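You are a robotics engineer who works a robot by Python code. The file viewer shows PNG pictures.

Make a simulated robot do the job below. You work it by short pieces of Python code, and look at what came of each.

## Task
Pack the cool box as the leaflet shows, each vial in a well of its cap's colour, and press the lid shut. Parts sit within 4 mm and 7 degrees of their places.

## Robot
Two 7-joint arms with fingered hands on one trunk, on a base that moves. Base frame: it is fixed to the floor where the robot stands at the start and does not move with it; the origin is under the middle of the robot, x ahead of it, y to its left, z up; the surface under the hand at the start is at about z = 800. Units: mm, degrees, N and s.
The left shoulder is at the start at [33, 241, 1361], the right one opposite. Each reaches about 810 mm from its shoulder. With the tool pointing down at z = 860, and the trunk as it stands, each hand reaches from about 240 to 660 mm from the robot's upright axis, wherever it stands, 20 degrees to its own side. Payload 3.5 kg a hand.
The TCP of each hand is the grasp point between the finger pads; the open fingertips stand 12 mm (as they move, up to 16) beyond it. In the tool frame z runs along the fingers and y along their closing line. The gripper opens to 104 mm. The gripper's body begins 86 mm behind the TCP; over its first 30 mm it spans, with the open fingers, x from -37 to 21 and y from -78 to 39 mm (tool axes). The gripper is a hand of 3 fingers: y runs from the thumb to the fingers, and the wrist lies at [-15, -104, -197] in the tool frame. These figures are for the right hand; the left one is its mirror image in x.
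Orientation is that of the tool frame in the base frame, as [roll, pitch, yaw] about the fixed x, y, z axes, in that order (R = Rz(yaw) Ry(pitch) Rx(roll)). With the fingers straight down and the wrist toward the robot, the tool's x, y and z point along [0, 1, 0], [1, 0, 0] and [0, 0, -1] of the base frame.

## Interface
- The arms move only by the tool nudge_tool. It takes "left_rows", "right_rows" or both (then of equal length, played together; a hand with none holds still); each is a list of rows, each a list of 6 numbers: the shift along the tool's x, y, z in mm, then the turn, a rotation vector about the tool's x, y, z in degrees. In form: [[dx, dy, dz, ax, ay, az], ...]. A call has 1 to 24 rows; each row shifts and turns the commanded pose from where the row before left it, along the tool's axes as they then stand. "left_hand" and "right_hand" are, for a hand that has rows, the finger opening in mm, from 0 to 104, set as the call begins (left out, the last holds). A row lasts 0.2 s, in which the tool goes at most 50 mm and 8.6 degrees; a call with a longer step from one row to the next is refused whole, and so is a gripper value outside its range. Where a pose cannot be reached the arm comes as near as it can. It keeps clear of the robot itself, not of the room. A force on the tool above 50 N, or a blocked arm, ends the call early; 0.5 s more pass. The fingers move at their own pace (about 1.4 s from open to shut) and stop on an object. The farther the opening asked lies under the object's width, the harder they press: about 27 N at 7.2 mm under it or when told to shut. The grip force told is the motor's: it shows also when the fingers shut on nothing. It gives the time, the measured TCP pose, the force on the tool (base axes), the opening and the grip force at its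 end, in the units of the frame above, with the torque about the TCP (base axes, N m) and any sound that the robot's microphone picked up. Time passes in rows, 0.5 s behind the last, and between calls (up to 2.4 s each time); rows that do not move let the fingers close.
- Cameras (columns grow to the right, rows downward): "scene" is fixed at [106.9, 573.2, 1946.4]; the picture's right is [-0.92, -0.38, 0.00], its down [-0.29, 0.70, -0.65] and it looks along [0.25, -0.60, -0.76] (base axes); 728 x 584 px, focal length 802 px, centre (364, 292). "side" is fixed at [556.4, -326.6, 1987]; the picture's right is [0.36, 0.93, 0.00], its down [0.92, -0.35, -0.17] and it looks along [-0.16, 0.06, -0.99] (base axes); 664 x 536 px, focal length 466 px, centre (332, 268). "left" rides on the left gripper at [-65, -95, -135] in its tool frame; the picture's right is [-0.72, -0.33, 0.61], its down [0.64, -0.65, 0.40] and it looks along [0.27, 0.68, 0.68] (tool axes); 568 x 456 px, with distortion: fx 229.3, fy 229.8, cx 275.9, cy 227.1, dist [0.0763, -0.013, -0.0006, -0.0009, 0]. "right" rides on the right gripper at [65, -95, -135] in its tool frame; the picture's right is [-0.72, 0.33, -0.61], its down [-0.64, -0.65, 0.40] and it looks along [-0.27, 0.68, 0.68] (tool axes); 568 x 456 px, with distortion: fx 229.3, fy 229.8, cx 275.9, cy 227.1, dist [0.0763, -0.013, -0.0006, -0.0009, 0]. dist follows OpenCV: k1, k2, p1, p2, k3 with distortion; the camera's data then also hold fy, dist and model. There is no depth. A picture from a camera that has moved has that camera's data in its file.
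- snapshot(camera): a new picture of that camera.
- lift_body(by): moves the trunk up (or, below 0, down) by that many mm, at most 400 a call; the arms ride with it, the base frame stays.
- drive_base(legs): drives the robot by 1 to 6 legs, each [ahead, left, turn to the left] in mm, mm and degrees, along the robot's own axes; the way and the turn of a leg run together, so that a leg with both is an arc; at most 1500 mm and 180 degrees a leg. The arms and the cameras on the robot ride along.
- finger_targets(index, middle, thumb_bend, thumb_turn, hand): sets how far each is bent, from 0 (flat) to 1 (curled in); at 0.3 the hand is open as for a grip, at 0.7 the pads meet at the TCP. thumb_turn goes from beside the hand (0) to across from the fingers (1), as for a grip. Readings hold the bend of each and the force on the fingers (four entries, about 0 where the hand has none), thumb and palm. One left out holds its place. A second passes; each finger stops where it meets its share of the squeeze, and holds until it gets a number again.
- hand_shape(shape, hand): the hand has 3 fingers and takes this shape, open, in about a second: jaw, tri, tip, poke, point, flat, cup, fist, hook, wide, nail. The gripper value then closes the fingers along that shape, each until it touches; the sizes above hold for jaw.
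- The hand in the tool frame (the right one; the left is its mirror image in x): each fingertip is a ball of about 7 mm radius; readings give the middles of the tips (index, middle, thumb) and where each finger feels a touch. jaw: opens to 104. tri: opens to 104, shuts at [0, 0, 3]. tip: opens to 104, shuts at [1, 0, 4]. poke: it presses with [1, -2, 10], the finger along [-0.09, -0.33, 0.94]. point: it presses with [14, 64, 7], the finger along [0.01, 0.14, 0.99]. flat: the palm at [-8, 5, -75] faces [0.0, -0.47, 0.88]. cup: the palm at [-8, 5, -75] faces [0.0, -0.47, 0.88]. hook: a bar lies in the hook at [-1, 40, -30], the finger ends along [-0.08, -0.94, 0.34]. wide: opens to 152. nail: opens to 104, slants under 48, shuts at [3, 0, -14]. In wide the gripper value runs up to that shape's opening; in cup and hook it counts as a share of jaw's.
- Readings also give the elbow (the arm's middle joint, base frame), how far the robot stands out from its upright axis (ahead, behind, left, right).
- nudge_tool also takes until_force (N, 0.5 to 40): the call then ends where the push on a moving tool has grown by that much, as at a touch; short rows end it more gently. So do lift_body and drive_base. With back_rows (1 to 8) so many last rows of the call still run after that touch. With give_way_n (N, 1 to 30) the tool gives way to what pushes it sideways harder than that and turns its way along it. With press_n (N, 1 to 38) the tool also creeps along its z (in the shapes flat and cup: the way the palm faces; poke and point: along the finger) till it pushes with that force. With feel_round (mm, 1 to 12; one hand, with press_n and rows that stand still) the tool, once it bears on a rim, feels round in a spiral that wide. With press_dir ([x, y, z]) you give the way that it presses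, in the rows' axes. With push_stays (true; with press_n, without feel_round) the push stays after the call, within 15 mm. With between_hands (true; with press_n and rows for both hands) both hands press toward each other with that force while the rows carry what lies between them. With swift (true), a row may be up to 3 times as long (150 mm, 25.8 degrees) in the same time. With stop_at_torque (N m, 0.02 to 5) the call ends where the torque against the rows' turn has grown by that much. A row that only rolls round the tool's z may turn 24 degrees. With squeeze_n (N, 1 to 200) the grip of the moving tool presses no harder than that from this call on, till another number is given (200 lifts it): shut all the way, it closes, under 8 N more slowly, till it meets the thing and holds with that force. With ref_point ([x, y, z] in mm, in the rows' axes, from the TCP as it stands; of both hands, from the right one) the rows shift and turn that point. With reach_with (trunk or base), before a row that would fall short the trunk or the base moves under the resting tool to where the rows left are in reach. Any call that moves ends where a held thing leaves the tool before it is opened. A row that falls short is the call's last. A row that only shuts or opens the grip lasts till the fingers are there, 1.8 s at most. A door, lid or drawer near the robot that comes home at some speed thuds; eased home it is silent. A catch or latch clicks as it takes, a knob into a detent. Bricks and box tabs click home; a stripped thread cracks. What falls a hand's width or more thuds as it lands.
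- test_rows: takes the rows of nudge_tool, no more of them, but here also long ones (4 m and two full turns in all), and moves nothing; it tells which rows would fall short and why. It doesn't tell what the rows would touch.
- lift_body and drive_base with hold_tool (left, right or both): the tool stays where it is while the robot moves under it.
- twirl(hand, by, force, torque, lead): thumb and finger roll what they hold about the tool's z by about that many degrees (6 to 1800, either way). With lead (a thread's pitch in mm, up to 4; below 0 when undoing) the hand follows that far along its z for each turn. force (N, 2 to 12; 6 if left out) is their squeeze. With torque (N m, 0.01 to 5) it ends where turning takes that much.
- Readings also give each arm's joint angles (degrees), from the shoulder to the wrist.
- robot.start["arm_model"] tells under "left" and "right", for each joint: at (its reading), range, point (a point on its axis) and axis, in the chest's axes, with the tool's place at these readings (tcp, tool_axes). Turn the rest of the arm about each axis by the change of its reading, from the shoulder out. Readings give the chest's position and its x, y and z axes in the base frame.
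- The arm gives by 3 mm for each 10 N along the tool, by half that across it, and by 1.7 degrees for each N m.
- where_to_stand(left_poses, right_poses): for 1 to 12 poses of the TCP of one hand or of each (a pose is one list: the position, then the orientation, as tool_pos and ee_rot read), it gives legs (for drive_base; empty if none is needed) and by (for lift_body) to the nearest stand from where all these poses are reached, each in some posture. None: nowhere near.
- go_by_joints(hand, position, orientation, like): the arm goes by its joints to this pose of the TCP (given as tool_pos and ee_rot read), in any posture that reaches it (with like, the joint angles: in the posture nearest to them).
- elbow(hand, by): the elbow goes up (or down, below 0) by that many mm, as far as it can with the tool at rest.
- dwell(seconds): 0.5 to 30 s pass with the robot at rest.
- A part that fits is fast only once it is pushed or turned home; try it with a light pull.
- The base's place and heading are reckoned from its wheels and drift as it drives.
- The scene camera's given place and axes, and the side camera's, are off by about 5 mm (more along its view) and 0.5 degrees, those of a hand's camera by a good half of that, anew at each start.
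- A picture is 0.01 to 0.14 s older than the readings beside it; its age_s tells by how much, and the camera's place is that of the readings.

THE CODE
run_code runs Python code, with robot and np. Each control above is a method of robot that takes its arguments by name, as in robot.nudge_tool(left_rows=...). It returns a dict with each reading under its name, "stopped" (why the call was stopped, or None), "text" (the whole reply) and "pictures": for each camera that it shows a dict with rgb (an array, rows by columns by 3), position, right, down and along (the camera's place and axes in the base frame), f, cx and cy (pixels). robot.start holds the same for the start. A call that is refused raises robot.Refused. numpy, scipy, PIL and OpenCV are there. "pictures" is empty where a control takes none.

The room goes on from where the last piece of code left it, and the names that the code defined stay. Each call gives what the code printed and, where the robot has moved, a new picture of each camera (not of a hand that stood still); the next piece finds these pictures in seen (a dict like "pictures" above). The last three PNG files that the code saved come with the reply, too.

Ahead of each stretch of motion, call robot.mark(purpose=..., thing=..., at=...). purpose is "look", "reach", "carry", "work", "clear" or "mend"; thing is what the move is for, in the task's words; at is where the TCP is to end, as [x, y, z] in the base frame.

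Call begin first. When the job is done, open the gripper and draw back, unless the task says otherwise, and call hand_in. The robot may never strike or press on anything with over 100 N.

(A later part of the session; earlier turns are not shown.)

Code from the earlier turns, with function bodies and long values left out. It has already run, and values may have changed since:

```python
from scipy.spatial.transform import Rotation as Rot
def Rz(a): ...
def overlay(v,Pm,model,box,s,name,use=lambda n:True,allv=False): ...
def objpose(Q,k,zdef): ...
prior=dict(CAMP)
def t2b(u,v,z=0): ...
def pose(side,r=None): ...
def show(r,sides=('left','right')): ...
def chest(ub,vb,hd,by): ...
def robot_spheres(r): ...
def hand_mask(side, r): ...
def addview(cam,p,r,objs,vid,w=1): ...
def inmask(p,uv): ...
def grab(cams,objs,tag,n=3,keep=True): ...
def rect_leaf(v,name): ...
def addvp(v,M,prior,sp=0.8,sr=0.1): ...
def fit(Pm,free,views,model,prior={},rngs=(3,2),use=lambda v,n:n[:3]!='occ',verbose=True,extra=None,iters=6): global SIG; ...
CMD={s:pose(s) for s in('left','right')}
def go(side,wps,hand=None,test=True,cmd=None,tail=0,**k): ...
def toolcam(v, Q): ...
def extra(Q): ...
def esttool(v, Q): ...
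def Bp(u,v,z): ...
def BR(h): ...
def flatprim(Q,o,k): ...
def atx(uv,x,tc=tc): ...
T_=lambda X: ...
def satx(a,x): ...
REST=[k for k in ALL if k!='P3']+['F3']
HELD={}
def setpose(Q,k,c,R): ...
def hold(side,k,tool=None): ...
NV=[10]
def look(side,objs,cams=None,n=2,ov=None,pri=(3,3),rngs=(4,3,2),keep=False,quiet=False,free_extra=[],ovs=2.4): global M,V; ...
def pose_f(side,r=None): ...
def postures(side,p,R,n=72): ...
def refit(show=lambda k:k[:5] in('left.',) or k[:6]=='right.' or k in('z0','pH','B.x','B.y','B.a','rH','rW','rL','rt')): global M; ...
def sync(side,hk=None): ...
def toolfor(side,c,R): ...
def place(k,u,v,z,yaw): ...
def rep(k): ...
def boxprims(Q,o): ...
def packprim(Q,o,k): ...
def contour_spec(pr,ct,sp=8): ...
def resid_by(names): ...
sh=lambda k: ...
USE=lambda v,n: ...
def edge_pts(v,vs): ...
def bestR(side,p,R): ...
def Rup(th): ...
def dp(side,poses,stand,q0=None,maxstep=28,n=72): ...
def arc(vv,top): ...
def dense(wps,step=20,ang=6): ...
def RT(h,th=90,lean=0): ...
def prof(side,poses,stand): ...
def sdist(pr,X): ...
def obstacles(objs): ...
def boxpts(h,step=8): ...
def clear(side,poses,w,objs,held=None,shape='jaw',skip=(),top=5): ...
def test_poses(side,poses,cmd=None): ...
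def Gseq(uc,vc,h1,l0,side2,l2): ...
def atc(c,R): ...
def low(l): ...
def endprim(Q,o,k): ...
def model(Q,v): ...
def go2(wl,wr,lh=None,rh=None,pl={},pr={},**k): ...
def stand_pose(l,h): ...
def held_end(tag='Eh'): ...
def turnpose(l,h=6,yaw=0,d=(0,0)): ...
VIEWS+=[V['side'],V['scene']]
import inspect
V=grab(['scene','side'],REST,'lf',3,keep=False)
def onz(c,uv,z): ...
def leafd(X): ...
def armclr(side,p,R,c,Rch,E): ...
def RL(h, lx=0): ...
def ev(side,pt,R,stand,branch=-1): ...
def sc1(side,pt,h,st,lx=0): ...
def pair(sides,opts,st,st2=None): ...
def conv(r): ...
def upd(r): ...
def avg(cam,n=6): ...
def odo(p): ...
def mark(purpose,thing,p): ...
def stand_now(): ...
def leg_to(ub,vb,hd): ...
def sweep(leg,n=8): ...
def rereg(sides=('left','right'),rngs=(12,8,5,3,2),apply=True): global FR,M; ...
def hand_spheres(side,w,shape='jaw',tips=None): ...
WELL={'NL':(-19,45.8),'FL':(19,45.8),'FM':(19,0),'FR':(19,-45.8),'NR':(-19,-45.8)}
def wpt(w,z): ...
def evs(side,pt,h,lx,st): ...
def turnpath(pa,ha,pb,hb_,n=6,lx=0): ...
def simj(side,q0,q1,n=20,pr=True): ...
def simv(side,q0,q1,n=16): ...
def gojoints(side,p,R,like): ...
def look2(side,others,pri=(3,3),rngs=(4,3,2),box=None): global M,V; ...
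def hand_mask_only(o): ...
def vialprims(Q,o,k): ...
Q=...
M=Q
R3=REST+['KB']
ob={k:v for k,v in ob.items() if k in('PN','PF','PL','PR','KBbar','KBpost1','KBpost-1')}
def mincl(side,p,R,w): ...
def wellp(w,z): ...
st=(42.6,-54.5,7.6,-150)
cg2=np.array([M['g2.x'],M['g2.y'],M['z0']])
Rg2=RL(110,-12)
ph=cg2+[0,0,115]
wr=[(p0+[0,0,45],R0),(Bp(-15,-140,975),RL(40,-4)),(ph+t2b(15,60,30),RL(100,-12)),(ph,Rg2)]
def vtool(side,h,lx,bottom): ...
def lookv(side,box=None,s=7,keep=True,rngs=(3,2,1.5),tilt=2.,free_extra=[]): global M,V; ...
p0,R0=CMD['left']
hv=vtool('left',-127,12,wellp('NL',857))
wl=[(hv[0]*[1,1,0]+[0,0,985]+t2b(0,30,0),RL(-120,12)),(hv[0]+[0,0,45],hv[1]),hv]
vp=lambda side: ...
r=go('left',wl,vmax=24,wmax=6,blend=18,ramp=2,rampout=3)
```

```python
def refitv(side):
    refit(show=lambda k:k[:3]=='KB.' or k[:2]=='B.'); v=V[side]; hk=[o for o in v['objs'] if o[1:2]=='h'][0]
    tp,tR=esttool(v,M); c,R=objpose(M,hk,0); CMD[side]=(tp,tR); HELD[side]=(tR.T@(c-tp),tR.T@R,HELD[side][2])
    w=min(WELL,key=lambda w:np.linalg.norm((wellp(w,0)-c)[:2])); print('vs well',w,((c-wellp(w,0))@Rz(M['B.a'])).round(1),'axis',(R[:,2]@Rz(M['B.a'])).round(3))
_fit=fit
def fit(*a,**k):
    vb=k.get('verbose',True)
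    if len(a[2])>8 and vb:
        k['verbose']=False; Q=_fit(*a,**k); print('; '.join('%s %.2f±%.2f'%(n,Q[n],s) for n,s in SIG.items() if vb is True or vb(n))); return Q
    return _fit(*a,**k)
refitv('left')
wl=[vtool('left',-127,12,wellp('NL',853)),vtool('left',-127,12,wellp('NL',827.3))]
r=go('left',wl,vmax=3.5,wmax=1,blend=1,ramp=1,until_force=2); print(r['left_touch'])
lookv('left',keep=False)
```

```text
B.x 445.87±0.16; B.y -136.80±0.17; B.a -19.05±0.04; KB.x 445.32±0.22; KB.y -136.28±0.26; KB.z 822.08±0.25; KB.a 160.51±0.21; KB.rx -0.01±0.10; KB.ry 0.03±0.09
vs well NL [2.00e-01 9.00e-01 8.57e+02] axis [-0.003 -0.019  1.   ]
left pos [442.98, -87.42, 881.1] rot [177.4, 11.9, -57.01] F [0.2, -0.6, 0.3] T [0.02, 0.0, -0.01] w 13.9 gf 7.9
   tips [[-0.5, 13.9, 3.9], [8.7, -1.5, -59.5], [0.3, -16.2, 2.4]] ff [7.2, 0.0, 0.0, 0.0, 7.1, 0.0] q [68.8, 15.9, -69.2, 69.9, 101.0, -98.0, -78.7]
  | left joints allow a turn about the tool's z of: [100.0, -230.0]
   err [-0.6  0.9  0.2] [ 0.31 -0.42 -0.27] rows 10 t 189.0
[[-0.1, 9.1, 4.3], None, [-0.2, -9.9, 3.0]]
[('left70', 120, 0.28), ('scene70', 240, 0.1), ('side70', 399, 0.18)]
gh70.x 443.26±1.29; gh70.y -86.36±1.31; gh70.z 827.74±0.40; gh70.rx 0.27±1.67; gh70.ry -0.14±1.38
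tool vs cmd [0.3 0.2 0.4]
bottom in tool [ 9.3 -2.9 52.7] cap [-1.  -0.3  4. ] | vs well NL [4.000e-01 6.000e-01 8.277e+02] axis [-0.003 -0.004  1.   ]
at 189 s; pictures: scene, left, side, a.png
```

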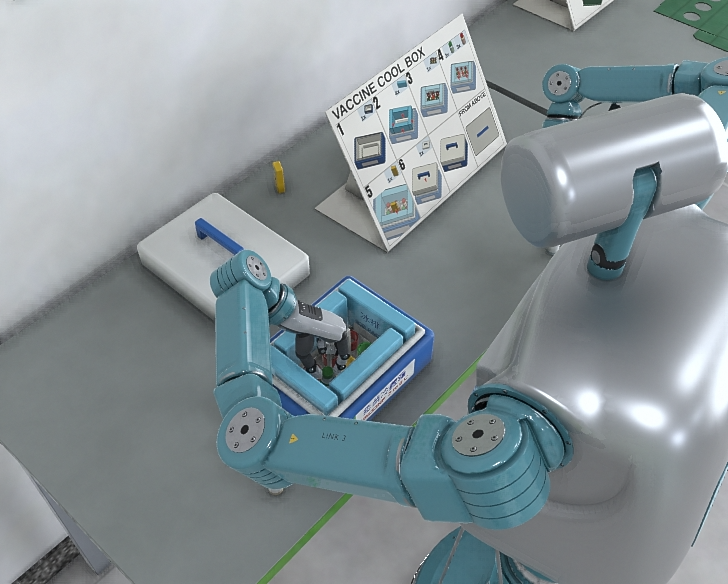

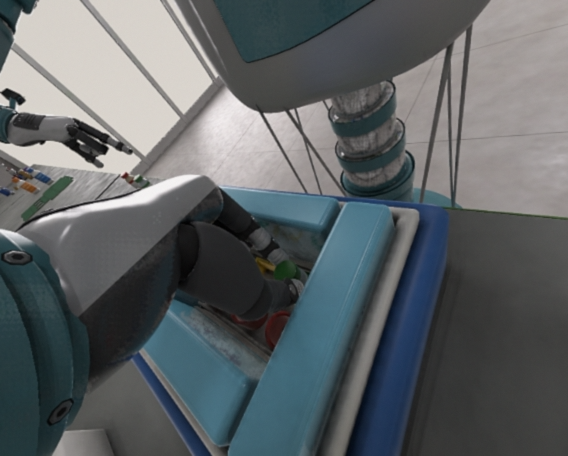

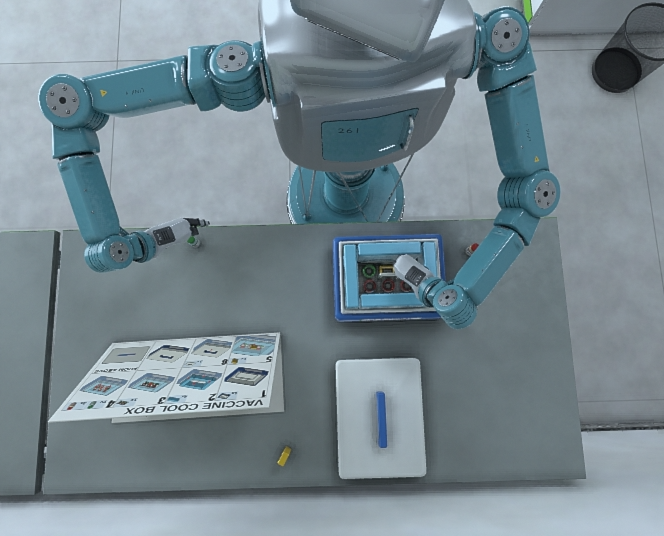

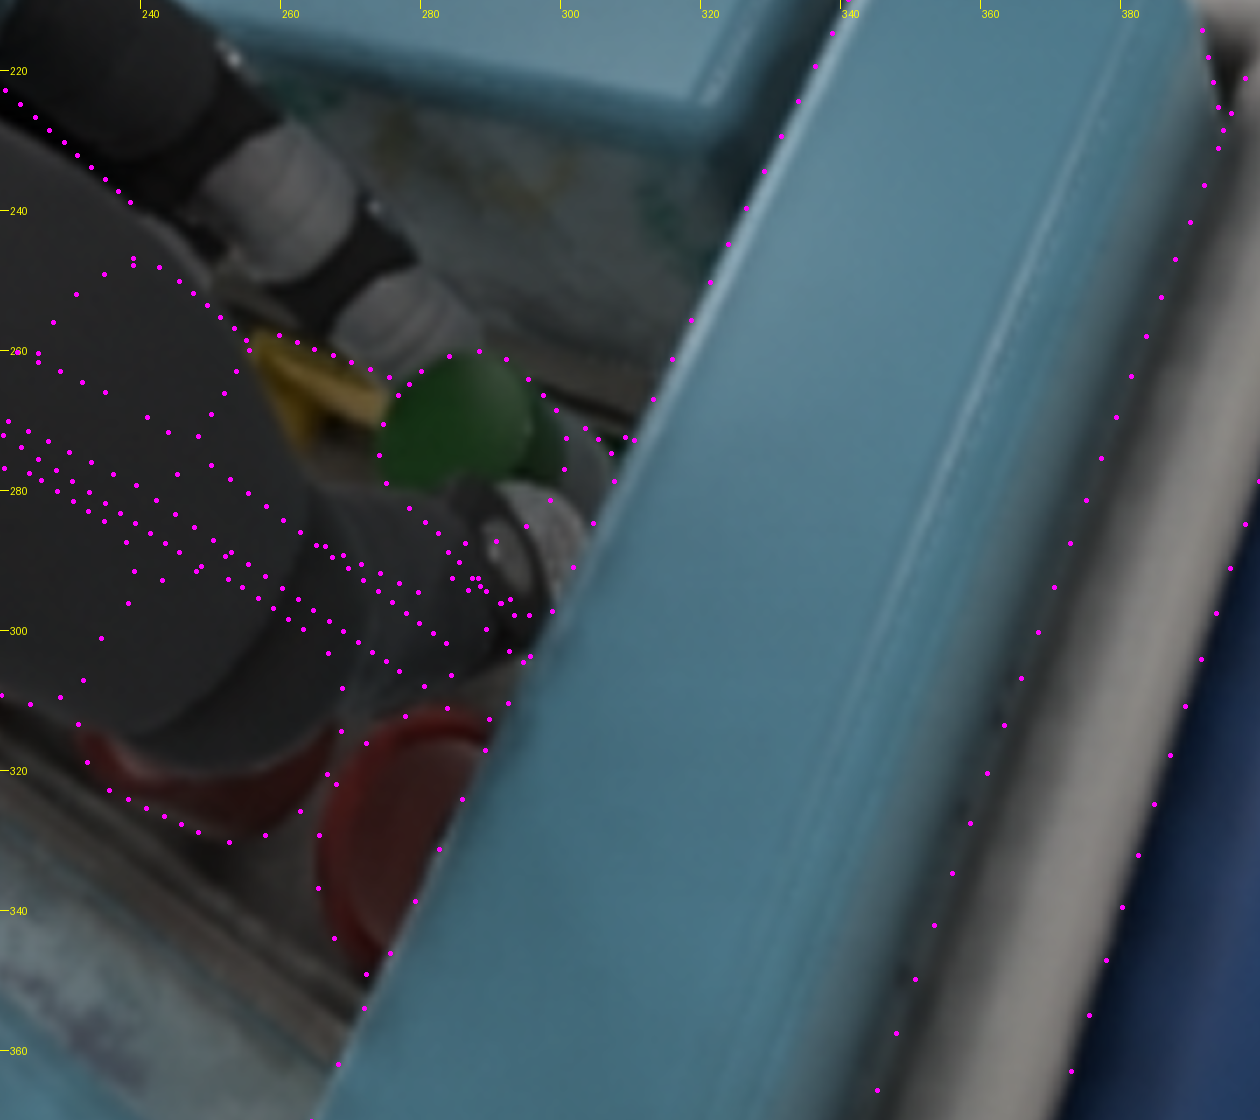

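```python
def vplace(k,w):
    c=wellp(w,827.0); M.update({k+'.x':c[0],k+'.y':c[1],k+'.z':827.0,k+'.a':0.,k+'.rx':0.,k+'.ry':0.})
    for a,s in(('x',1),('y',1),('z',1.5),('a',0.1),('rx',1.5),('ry',1.5)): prior[k+'.'+a]=(M[k+'.'+a],s)
    REST.append(k)
PIN={'left':np.array([-0.2,-0.6,3.7]),'right':np.array([0.2,-0.4,3.6])}
def vgrasp(side,k,R): return np.array([M[k+'.x'],M[k+'.y'],M['z0']+49.8])-R@PIN[side]
def vlook(side,k):
    look(side,REST,cams=['side','scene'],keep=True,ov=(200,180,400,360) if side=='left' else (160,180,360,360),ovs=6,free_extra=[k+'.x',k+'.y']); sync(side)
    p,R=CMD[side]; d=R.T@(vgrasp(side,k,R)-p); print('to go (tool axes)',d.round(1)); return d
p0,R0=CMD['left']; del HELD['left']; vplace('gNL','NL')
mark('clear','green vial',p0+[0,0,55])
r=go('left',[(p0,R0)],hand=21,squeeze_n=200,tail=1,test=False)
r=go('left',[(p0+[0,0,55],R0)],vmax=22,ramp=2,rampout=0)
Rg=RL(-70,-12); pg=vgrasp('left','r2',Rg)
wl=[(p0+[0,0,75]+t2b(10,45,0),RL(-110,5)),(pg+[0,0,75],RL(-75,-11)),(pg+[0,0,35],Rg),(pg,Rg)]
clear('left',dense([CMD['left']]+wl,6),32,REST,shape='tip')
mark('reach','red vial',pg)
r=go('left',wl,hand=32,vmax=28,wmax=8,blend=18,ramp=1,rampout=4)
d=vlook('left','r2')
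```

```text
left pos [443.18, -87.42, 881.2] rot [177.4, 11.9, -57.01] F [0.0, 0.6, 1.8] T [-0.08, -0.01, 0.01] w 19.8 gf 0.0
   tips [[0.1, 18.4, 3.9], [8.0, -3.6, -50.8], [0.1, -19.0, 3.9]] ff [0.0, 1.6, 0.0, 0.0, 0.1, 0.0] q [68.8, 15.9, -69.2, 69.9, 101.0, -98.0, -78.7]
  | left joints allow a turn about the tool's z of: [100.0, -230.0]
   err [-0.7  0.7 -0.1] [ 0.01 -0.14  0.03] rows 2 t 190.6
left pos [444.28, -87.83, 937.5] rot [177.5, 11.9, -56.91] F [-0.3, -0.1, -0.4] T [0.01, -0.02, -0.01] w 19.8 gf 0.0
   tips [[0.1, 18.4, 3.9], [9.1, -4.3, -47.2], [0.1, -19.0, 3.9]] ff [0.0, 0.0, 0.0, 0.0, 0.0, 0.0] q [72.7, 16.8, -65.9, 74.8, 104.3, -102.0, -72.2]
  | left joints allow a turn about the tool's z of: [100.0, -250.0]
   err [0.4 0.3 1.2] [ 0.07 -0.22  0.11] rows 4 t 191.8
clear: r2cap/thumb 5.2@43, r2cap/index 6.9@44, r2body/thumb 8.6@44, r2vz3/thumb 10.8@44, r2body/index 10.9@44 of 45
left pos [548.86, 44.49, 852.5] rot [180.0, -11.9, 0.49] F [0.2, 0.2, -0.9] T [-0.02, 0.01, -0.02] w 28.3 gf 0.0
   tips [[-0.1, 22.8, 5.2], [9.1, -4.3, -47.2], [0.5, -23.1, 3.3]] ff [0.0, 0.0, 0.0, 0.0, 0.1, 0.0] q [49.9, 53.2, -56.3, 100.3, 80.8, -53.2, -48.5]
  | left joints allow a turn about the tool's z of: [160.0, -170.0]
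   err [-0.3 -0.9 -1. ] [-0.    0.1  -0.31] rows 13 t 194.8
[('left71', 203, 0.25), ('side71', 592, 0.2), ('scene71', 497, 0.13)]
r2.x 549.69±0.35; r2.y 46.15±0.32
tool [548.   45.2 852.2] box [ 37.1 205.4 852.2] vs cmd [-1.1 -0.2 -1.3] [-0.02  0.17 -0.25] vs reading [-0.9  0.7 -0.3]
to go (tool axes) [ 1.4 -0.3 -1. ]
at 195 s; pictures: scene, left, side, a.png
```

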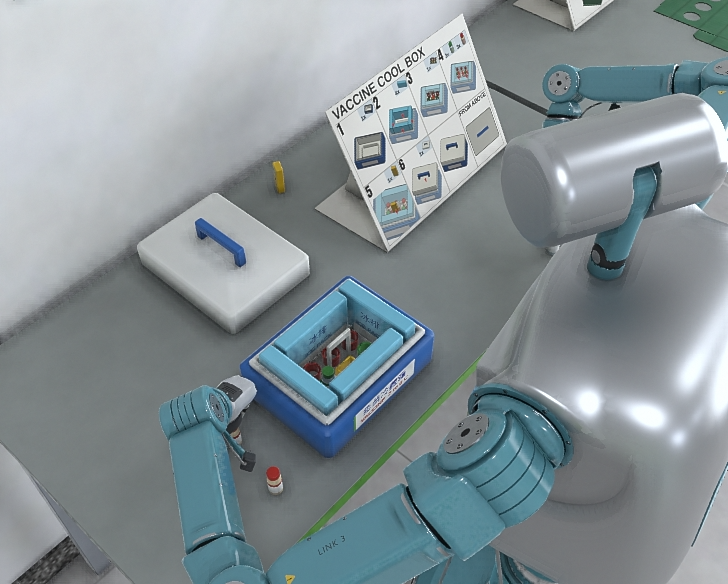

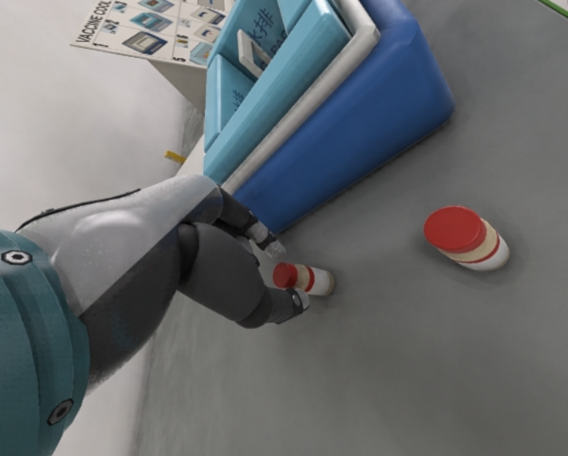

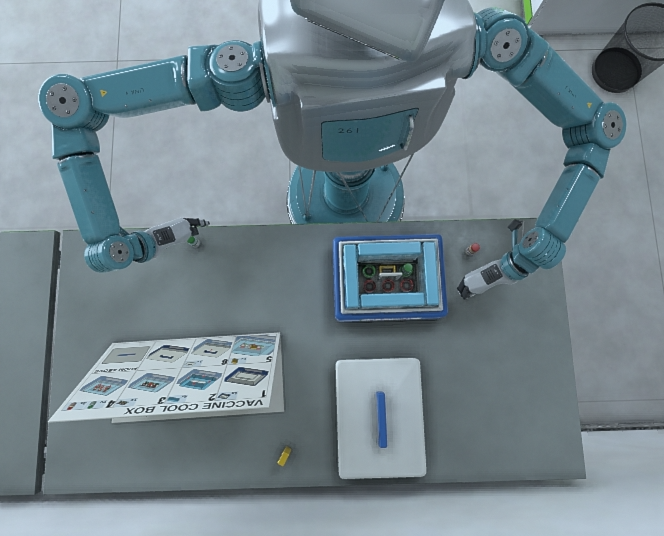

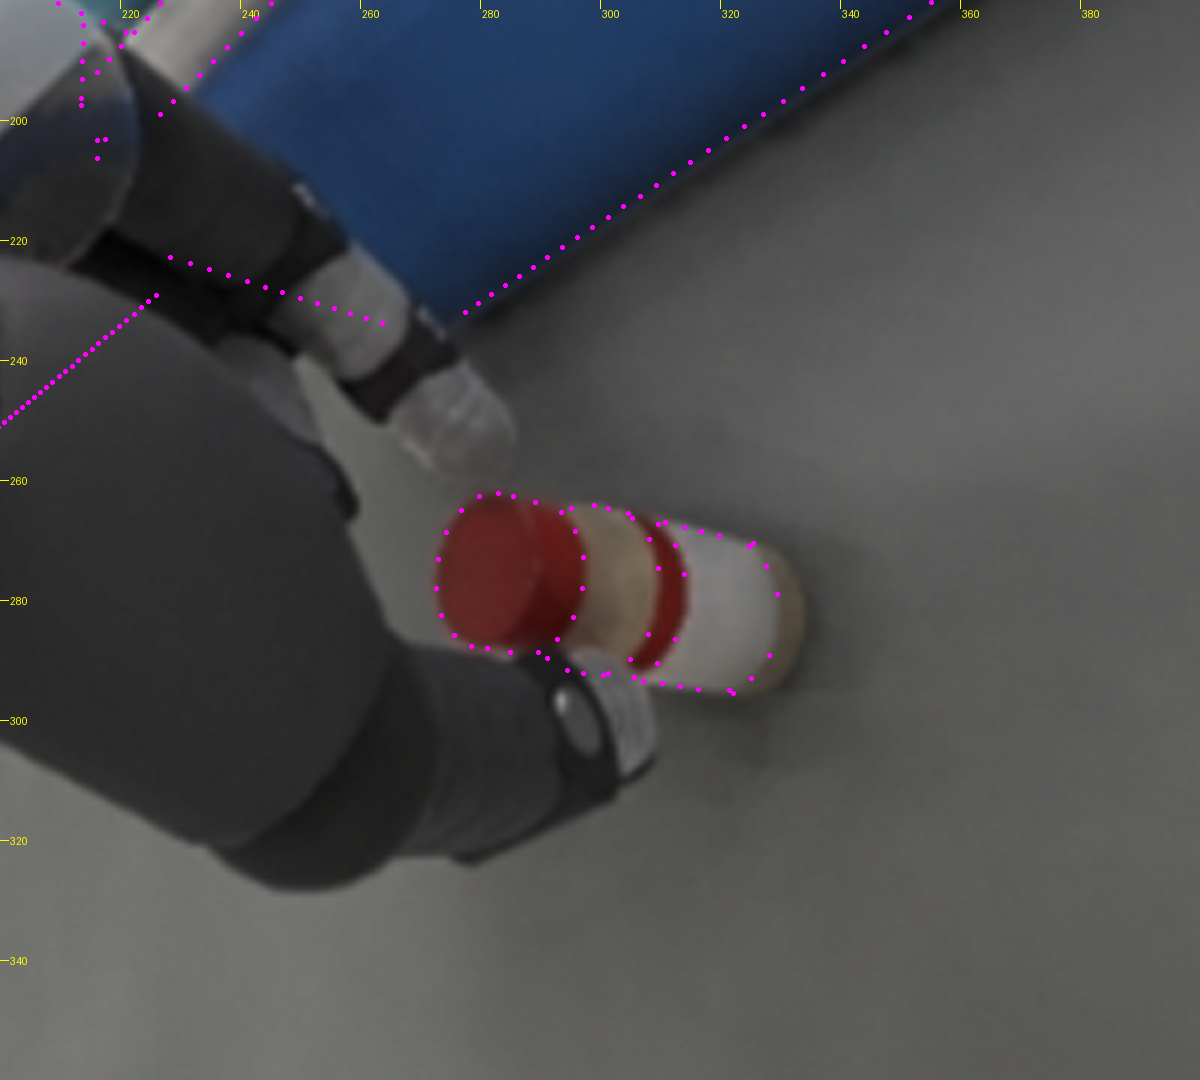

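```python
def vclose(side,k,d):
    p0,R0=CMD[side]
    r=go(side,[(p0+R0@d,R0)],hand=0,squeeze_n=7.5,tail=5,ramp=0,test=False); print(r[side+'_touch'])
    hold(side,k); REST.remove(k); ff=r[side+'_finger forces']
    assert ff[0]>4 and ff[4]>4 and 10<r[side+'_grip_width']<19, 'grip'
    lookv(side,keep=False)
vclose('left','r2',d)
p0,R0=CMD['left']; hv=vtool('left',-51,-12,wellp('FL',857))
wl=[(p0+[0,0,60],R0),(p0*[1,1,0]+[0,0,982]+t2b(-3,-30,0),RL(-63,-12)),(hv[0]*[1,1,0]+[0,0,985]+t2b(0,20,0),hv[1]),(hv[0]+[0,0,45],hv[1]),hv]
clear('left',dense([CMD['left']]+wl,6)[3:],15,REST,vp('left'),shape='tip')
mark('carry','red vial',hv[0]-[0,0,29])
r=go('left',wl,vmax=28,wmax=6,blend=20,ramp=2,rampout=3)
lookv('left'); refitv('left')
```

```text
left pos [550.47, 47.09, 855.2] rot [180.0, -11.9, 0.49] F [-0.4, 0.1, 0.6] T [-0.02, -0.02, -0.02] w 15.0 gf 7.1
   tips [[0.2, 13.0, 4.6], [8.5, -2.5, -54.0], [0.1, -17.0, 2.9]] ff [6.8, 0.0, 0.1, 0.0, 6.8, 0.0] q [50.2, 53.2, -56.2, 100.1, 81.2, -53.5, -48.7]
  | left joints allow a turn about the tool's z of: [160.0, -170.0]
   err [1.3 1.5 1.7] [ 0.02 -0.07 -0.06] rows 6 t 196.5
[[-1.0, 7.9, 2.8], None, [-1.4, -11.1, 2.4]]
[('left72', 196, 0.21), ('scene72', 486, 0.13), ('side72', 581, 0.2)]
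rh72.x 548.74±0.78; rh72.y 46.11±0.73; rh72.z 800.49±0.43; rh72.rx -0.49±0.96; rh72.ry 1.68±1.02
tool vs cmd [0.7 0.4 0.5]
bottom in tool [-12.   -0.2  52.2] cap [-0.4 -0.6  3.8] | vs well FL [ 18.9 160.5 800.5] axis [0.025 0.018 1.   ]
clear: KBw2/held 8.8@53, PF/index 10.5@53, PL/thumb 14.1@53, KBpost-1/held 14.7@53, KBbar/held 14.7@46 of 54
left pos [478.93, -101.75, 910.7] rot [-179.8, -13.6, 20.09] F [0.5, 0.0, -0.5] T [0.0, -0.01, 0.0] w 15.2 gf 7.7
   tips [[0.2, 13.0, 4.6], [9.1, -1.8, -58.8], [0.5, -16.2, 3.6]] ff [6.5, 0.0, 0.0, 0.0, 6.7, 0.1] q [58.5, 33.8, -66.5, 120.0, 39.8, -72.7, 13.8]
  | left joints allow a turn about the tool's z of: [200.0, -90.0]
   err [ 0.7 -1.5  0.2] [-0.2  -0.2   0.33] rows 14 t 199.8
[('left73', 210, 0.32), ('scene73', 214, 0.1), ('side73', 421, 0.18)]
rh73.x 479.01±1.16; rh73.y -100.97±0.60; rh73.z 856.28±0.39; rh73.rx 0.52±1.08; rh73.ry 1.02±1.23
tool vs cmd [ 1.7 -1.7 -0.6]
bottom in tool [-13.1  -0.8  52.1] cap [-0.6 -0.7  3.9] | vs well FL [  1.   -1.3 856.3] axis [0.02  0.004 1.   ]
B.x 445.88±0.16; B.y -136.85±0.16; B.a -19.06±0.04; KB.x 445.58±0.20; KB.y -136.45±0.22; KB.z 822.29±0.22; KB.a 160.78±0.18; KB.rx 0.01±0.09; KB.ry 0.04±0.09
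vs well FL [ 6.00e-01 -1.60e+00  8.56e+02] axis [0.016 0.    1.   ]
at 200 s; pictures: scene, left, side, a.png
```

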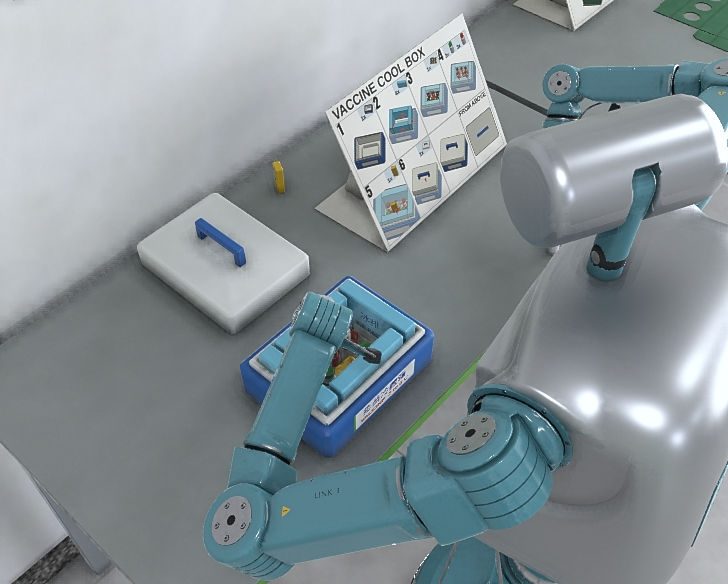

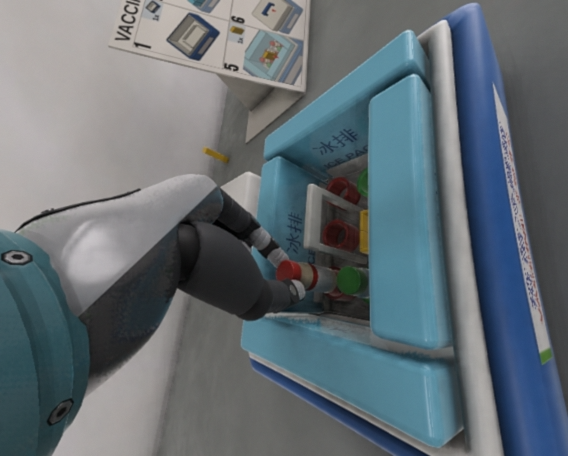

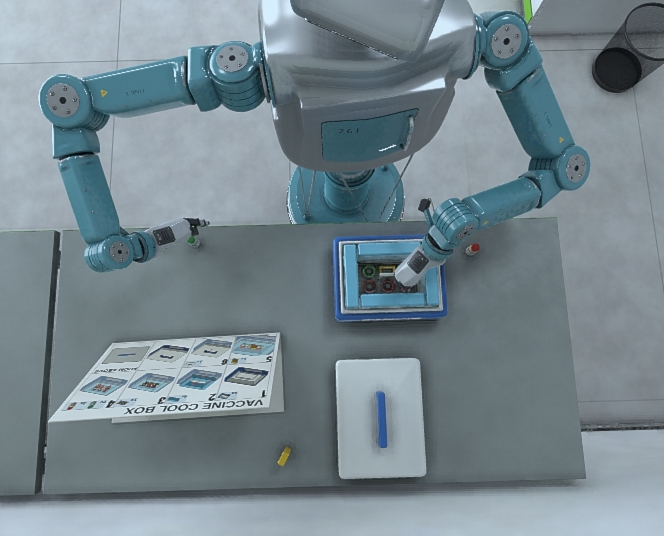

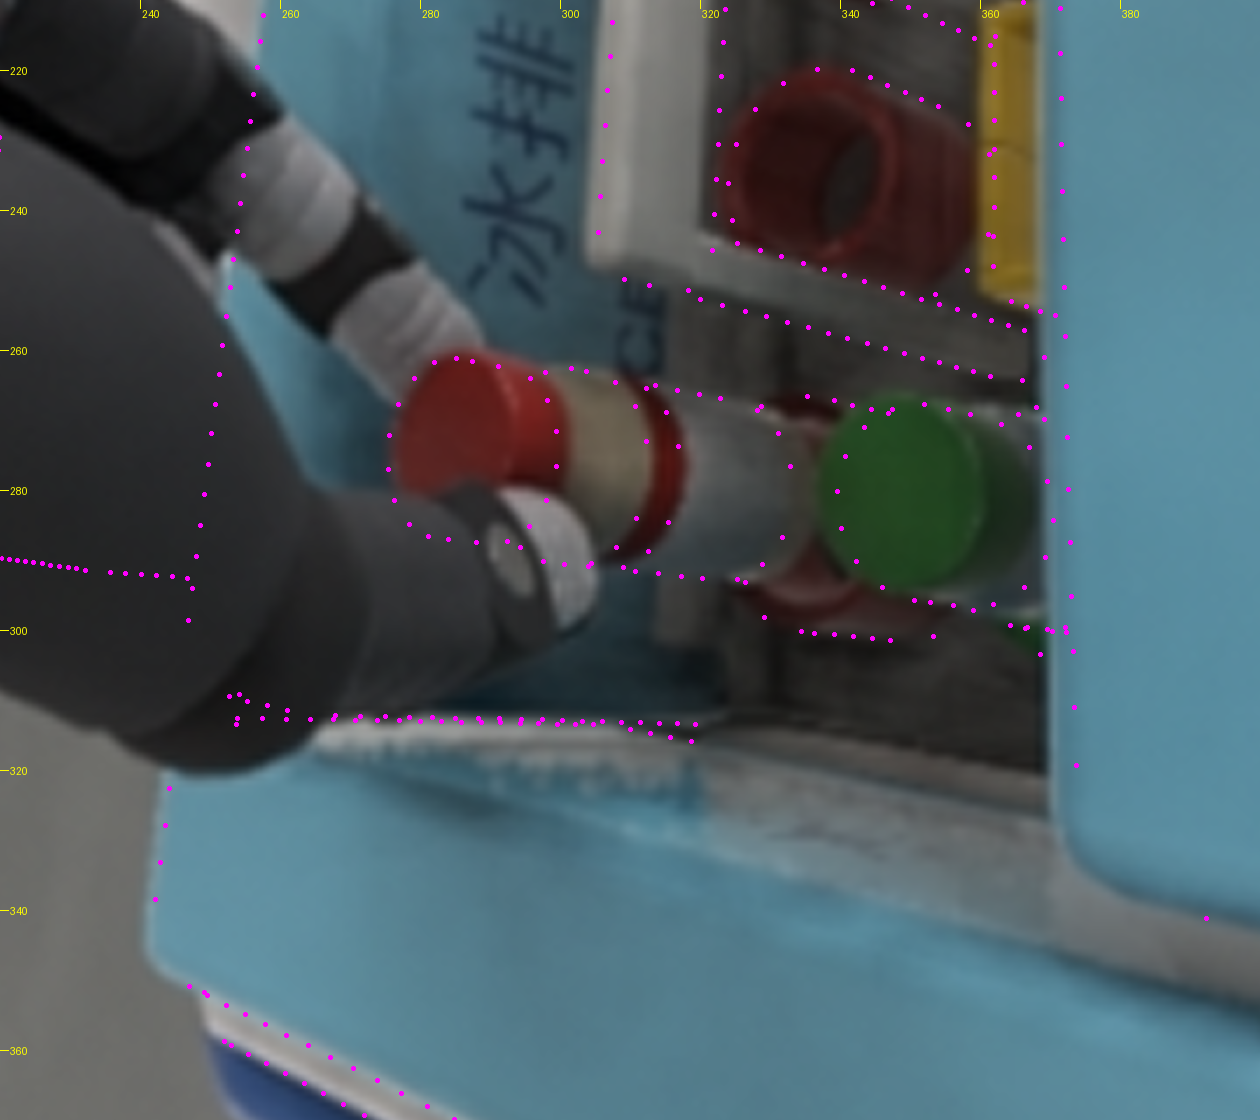

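```python
VIEWS[:]=[v for v in VIEWS if v['id']!='left73']
refit(show=lambda k:k[:3]=='KB.' or k[:2]=='B.')
src=inspect.getsource(lookv).replace("    cap0=hc","    Q=fit(Q,[v['id']+'.'+a for a in 'xyzabc'],[v],model,pr,rngs=(7,5,3,2),use=lambda v,n:n[:3]!='occ' and not n.startswith(hk),verbose=False)\n    tp,tR=esttool(v,Q); setpose(Q,hk,tp+tR@hc,tR@hR)\n    for a in('x','y','z','rx','ry'): pr[hk+'.'+a]=(Q[hk+'.'+a],pr[hk+'.'+a][1])\n    cap0=hc")
exec(src)
lookv('left',free_extra=['gNL.'+a for a in('x','y','z')]); v=V['left']; print([round(M[v['id']+'.'+a],2) for a in 'xyzabc'])
overlay(v,M,model,(0,0,568,456),2.4,'b.png',lambda n:n[:3]!='occ')
```

```text
B.x 445.89±0.16; B.y -136.84±0.17; B.a -19.05±0.04; KB.x 445.31±0.21; KB.y -136.28±0.26; KB.z 822.18±0.23; KB.a 160.49±0.20; KB.rx -0.01±0.10; KB.ry 0.03±0.09
[('left74', 272, 0.24), ('scene74', 218, 0.1), ('side74', 419, 0.19)]
gNL.x 442.68±0.65; gNL.y -87.33±0.34; gNL.z 827.56±0.97; rh74.x 476.97±1.08; rh74.y -100.64±0.73; rh74.z 855.82±0.39; rh74.rx 0.39±1.18; rh74.ry 0.89±1.17
tool vs cmd [-1.5  0.8 -0.1]
bottom in tool [-13.7  -0.7  52.3] cap [-1.3 -0.5  4. ] | vs well FL [ -1.1  -1.6 855.8] axis [0.016 0.004 1.   ]
[np.float64(1.65), np.float64(0.09), np.float64(-0.56), np.float64(0.03), np.float64(0.13), np.float64(-0.03)]
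at 200 s; pictures: a.png, b.png
```

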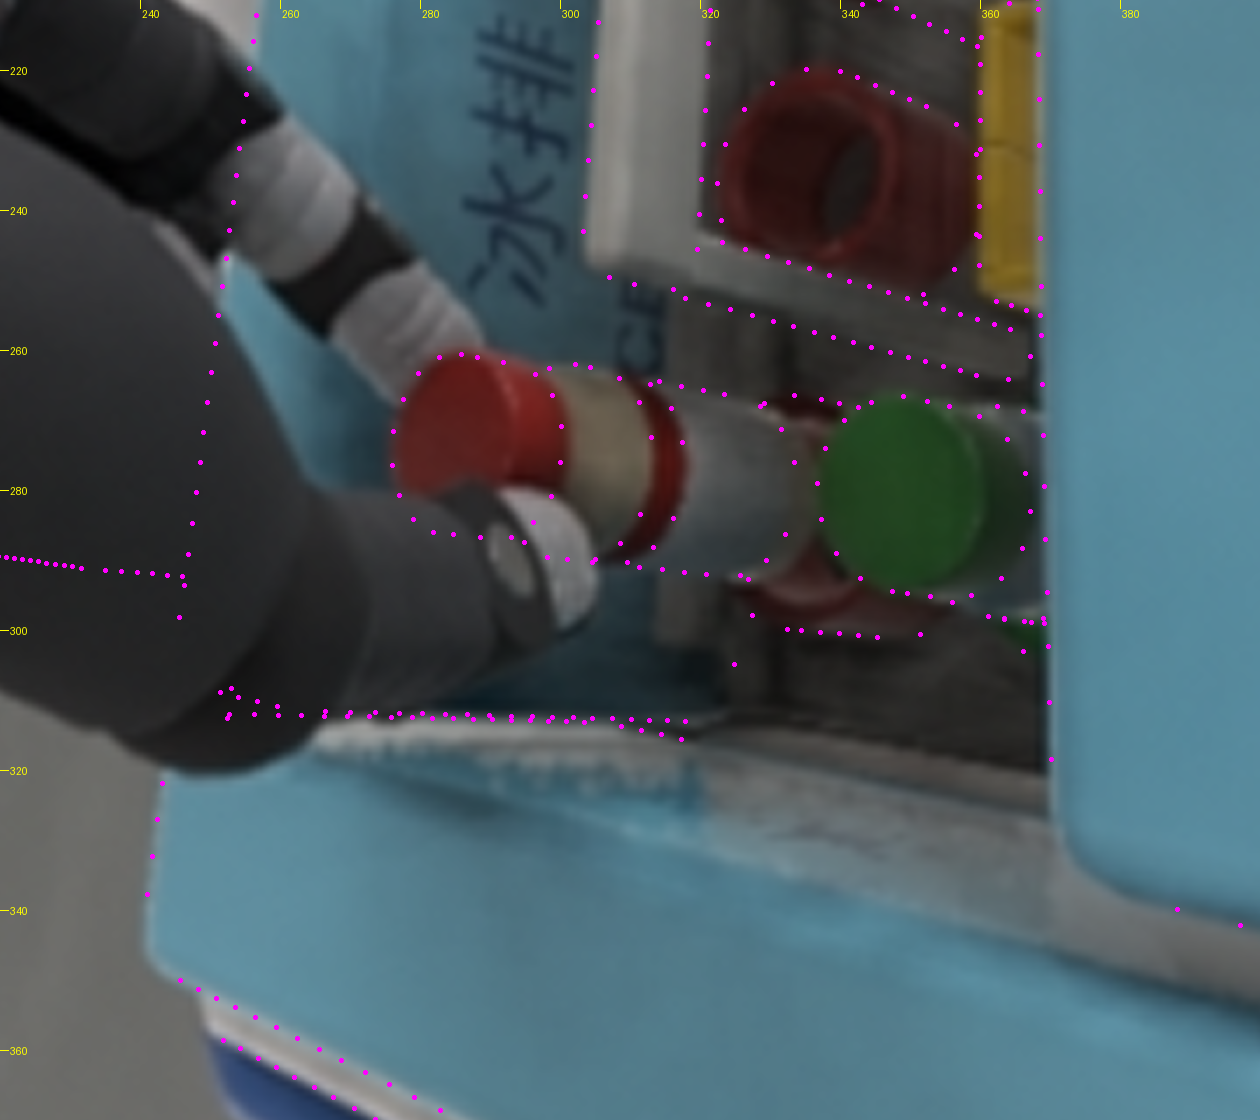

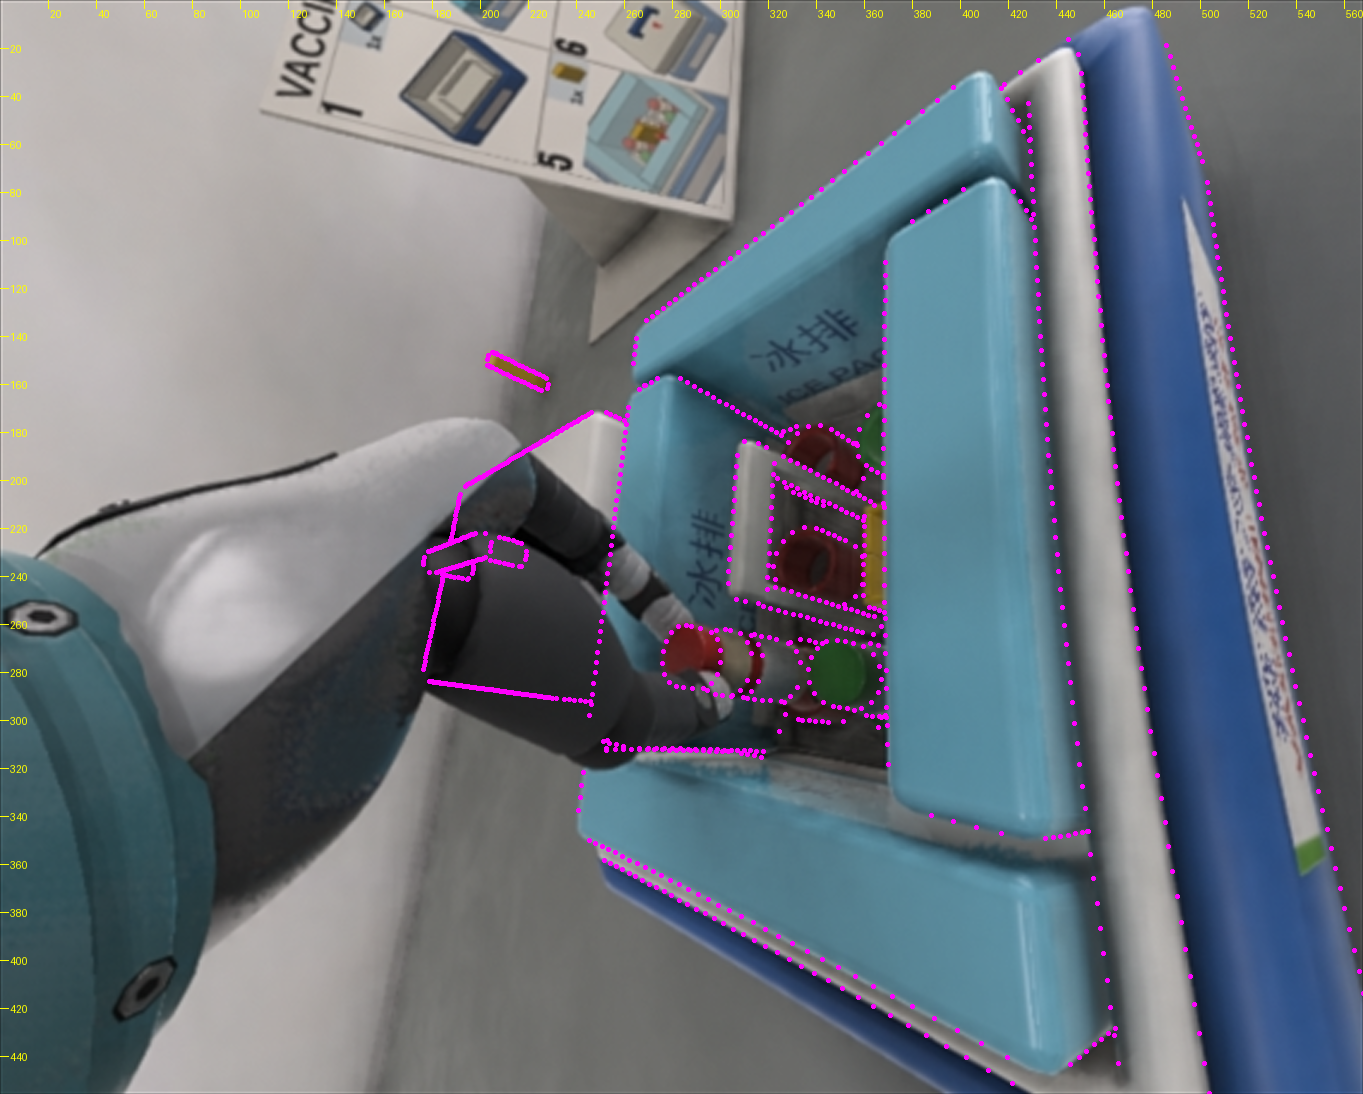

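```python
refitv('left')
wl=[vtool('left',-51,-12,wellp('FL',854)),vtool('left',-51,-12,wellp('FL',827.3))]
r=go('left',wl,vmax=3.5,wmax=1,blend=1,ramp=1,until_force=2); print(r['left_touch'])
lookv('left',keep=False)
```

```text
B.x 445.90±0.16; B.y -136.87±0.16; B.a -19.06±0.04; KB.x 445.33±0.19; KB.y -136.56±0.21; KB.z 822.17±0.22; KB.a 160.63±0.16; KB.rx -0.01±0.09; KB.ry 0.03±0.09
vs well FL [ -1.   -1.4 855.8] axis [0.016 0.002 1.   ]
left pos [479.64, -98.76, 883.0] rot [179.9, -14.4, 19.79] F [-0.5, 0.0, -0.1] T [0.04, -0.04, 0.05] w 15.6 gf 7.1
   tips [[0.2, 13.0, 4.6], [9.1, -1.8, -58.8], [0.5, -16.2, 3.6]] ff [7.0, 0.0, 0.0, 0.1, 6.8, 0.1] q [55.2, 34.6, -68.1, 118.5, 35.7, -68.5, 12.8]
  | left joints allow a turn about the tool's z of: [200.0, -100.0]
   err [0.7 1.2 1.5] [ 0.14 -0.03 -0.03] rows 10 t 202.2
[[-1.0, 9.3, 3.5], None, [-1.0, -10.8, 3.0]]
[('left75', 220, 0.22), ('scene75', 239, 0.12), ('side75', 422, 0.19)]
rh75.x 478.67±1.50; rh75.y -97.93±0.96; rh75.z 828.43±0.39; rh75.rx 0.28±1.41; rh75.ry -0.32±1.55
tool vs cmd [0.1 1.4 1.1]
bottom in tool [-13.5  -0.9  52.5] cap [-1.5 -0.5  4.2] | vs well FL [-3.000e-01  1.700e+00  8.284e+02] axis [-0.001 -0.007  1.   ]
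at 202 s; pictures: scene, left, side, a.png
```

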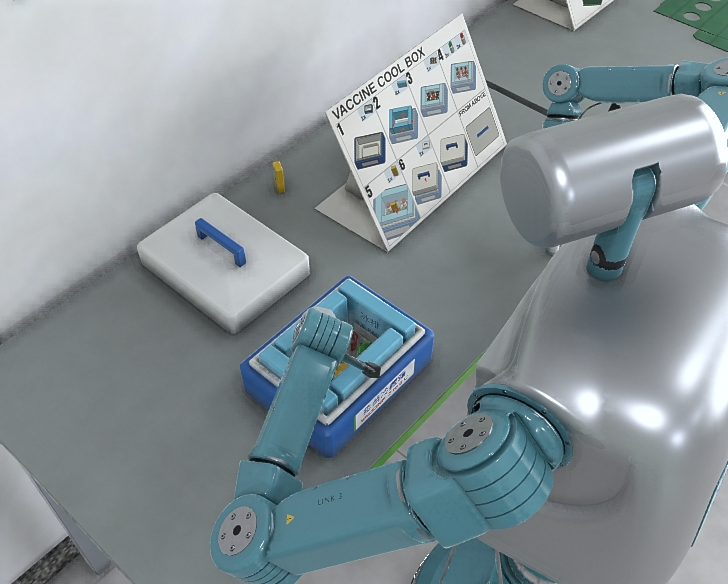

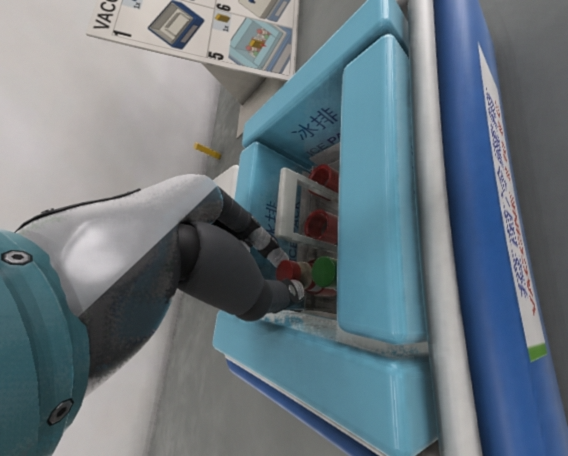

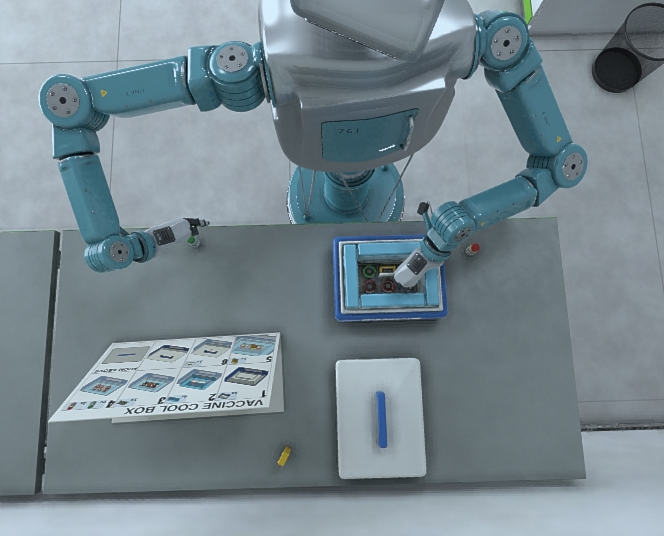

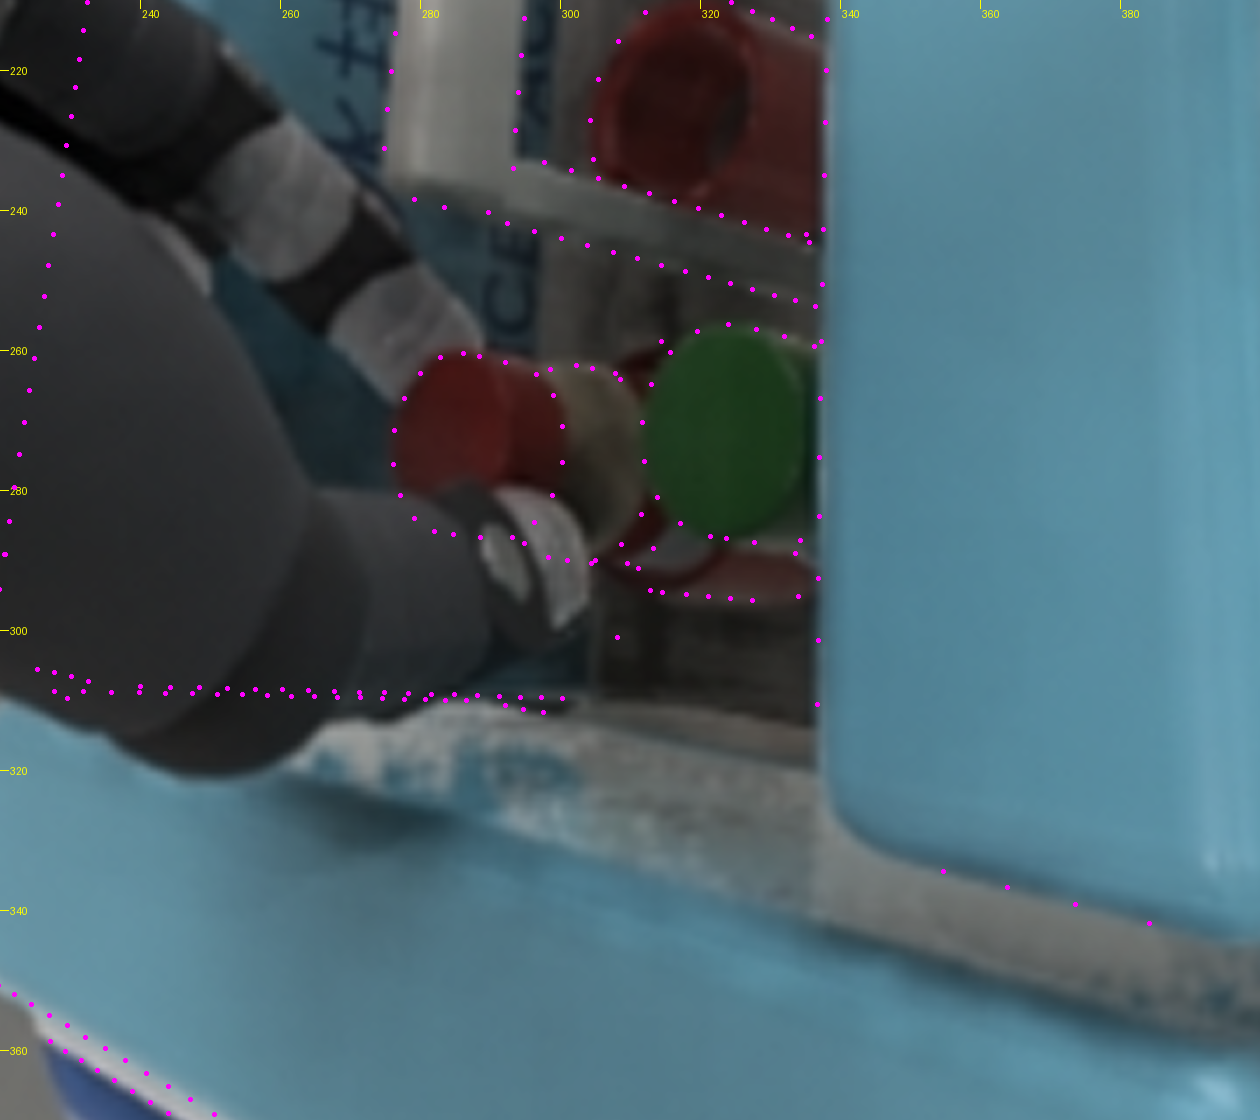

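```python
def vrelease(side,k,w,thing):
    p0,R0=CMD[side]; del HELD[side]; vplace(k,w); mark('clear',thing,p0+[0,0,55])
    r=go(side,[(p0,R0)],hand=21,squeeze_n=200,tail=1,test=False)
    r=go(side,[(p0+[0,0,55],R0)],vmax=22,ramp=2,rampout=0); return p0,R0
p0,R0=vrelease('left','rFL','FL','red vial')
Rg=RL(-88,4); pg=vgrasp('left','r1',Rg)
wl=[(p0+[0,0,75]+t2b(-20,45,0),RL(-60,-8)),(pg+[0,0,75]+t2b(10,-10,0),RL(-84,3)),(pg+[0,0,35],Rg),(pg,Rg)]
clear('left',dense([CMD['left']]+wl,6),32,REST,shape='tip')
mark('reach','red vial',pg)
r=go('left',wl,hand=32,vmax=28,wmax=8,blend=18,ramp=1,rampout=4)
d=vlook('left','r1')
```

```text
left pos [479.64, -98.56, 883.3] rot [179.8, -14.4, 19.79] F [-0.4, 0.0, 0.4] T [-0.01, -0.02, 0.0] w 18.2 gf 0.1
   tips [[0.4, 15.2, 3.4], [9.1, -1.8, -58.8], [0.6, -19.3, 2.4]] ff [0.2, 0.1, 0.0, 0.0, 0.0, 0.0] q [55.2, 34.6, -68.1, 118.5, 35.7, -68.6, 12.8]
  | left joints allow a turn about the tool's z of: [200.0, -100.0]
   err [0.6 0.  0.7] [-0.06 -0.09 -0.05] rows 2 t 203.2
left pos [478.04, -99.15, 938.9] rot [179.9, -14.4, 19.79] F [-0.2, 0.3, -1.0] T [-0.02, -0.01, -0.02] w 21.2 gf 0.1
   tips [[-0.5, 18.3, 4.0], [9.2, -3.6, -47.4], [-0.5, -18.6, 2.5]] ff [0.0, 0.0, 0.1, 0.1, 0.1, 0.0] q [60.8, 34.1, -64.4, 122.7, 42.3, -76.0, 13.9]
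  | left joints allow a turn about the tool's z of: [200.0, -90.0]
   err [-1.  -0.5  1.3] [ 0.04 -0.06 -0.02] rows 4 t 204.5
clear: r1cap/thumb 5.2@45, r1cap/index 6.9@46, r1body/thumb 8.5@46, r1vz3/thumb 10.7@46, r1body/index 11.0@46 of 47
left pos [452.94, 93.94, 854.5] rot [179.9, 4.0, -17.01] F [-0.2, 0.1, -1.1] T [0.0, 0.03, 0.01] w 30.9 gf 0.1
   tips [[0.0, 23.3, 4.1], [9.1, -4.1, -47.2], [1.2, -23.9, 3.1]] ff [0.1, 0.1, 0.0, 0.0, 0.0, 0.0] q [48.5, 60.1, -57.1, 102.9, 101.1, -69.7, -65.1]
  | left joints allow a turn about the tool's z of: [140.0, -140.0]
   err [0.6 0.1 1. ] [-0.1   0.03  0.2 ] rows 12 t 207.3
[('left76', 189, 0.21), ('side76', 581, 0.21), ('scene76', 505, 0.15)]
r1.x 452.24±0.30; r1.y 94.23±0.43
tool [452.8  92.8 853. ] box [-68.5 219.3 853. ] vs cmd [ 0.5 -1.  -0.5] [-0.12  0.04 -0.09] vs reading [-0.2 -1.2 -1.5]
to go (tool axes) [-0.5 -0.6 -0.4]
at 207 s; pictures: scene, left, side, a.png
```

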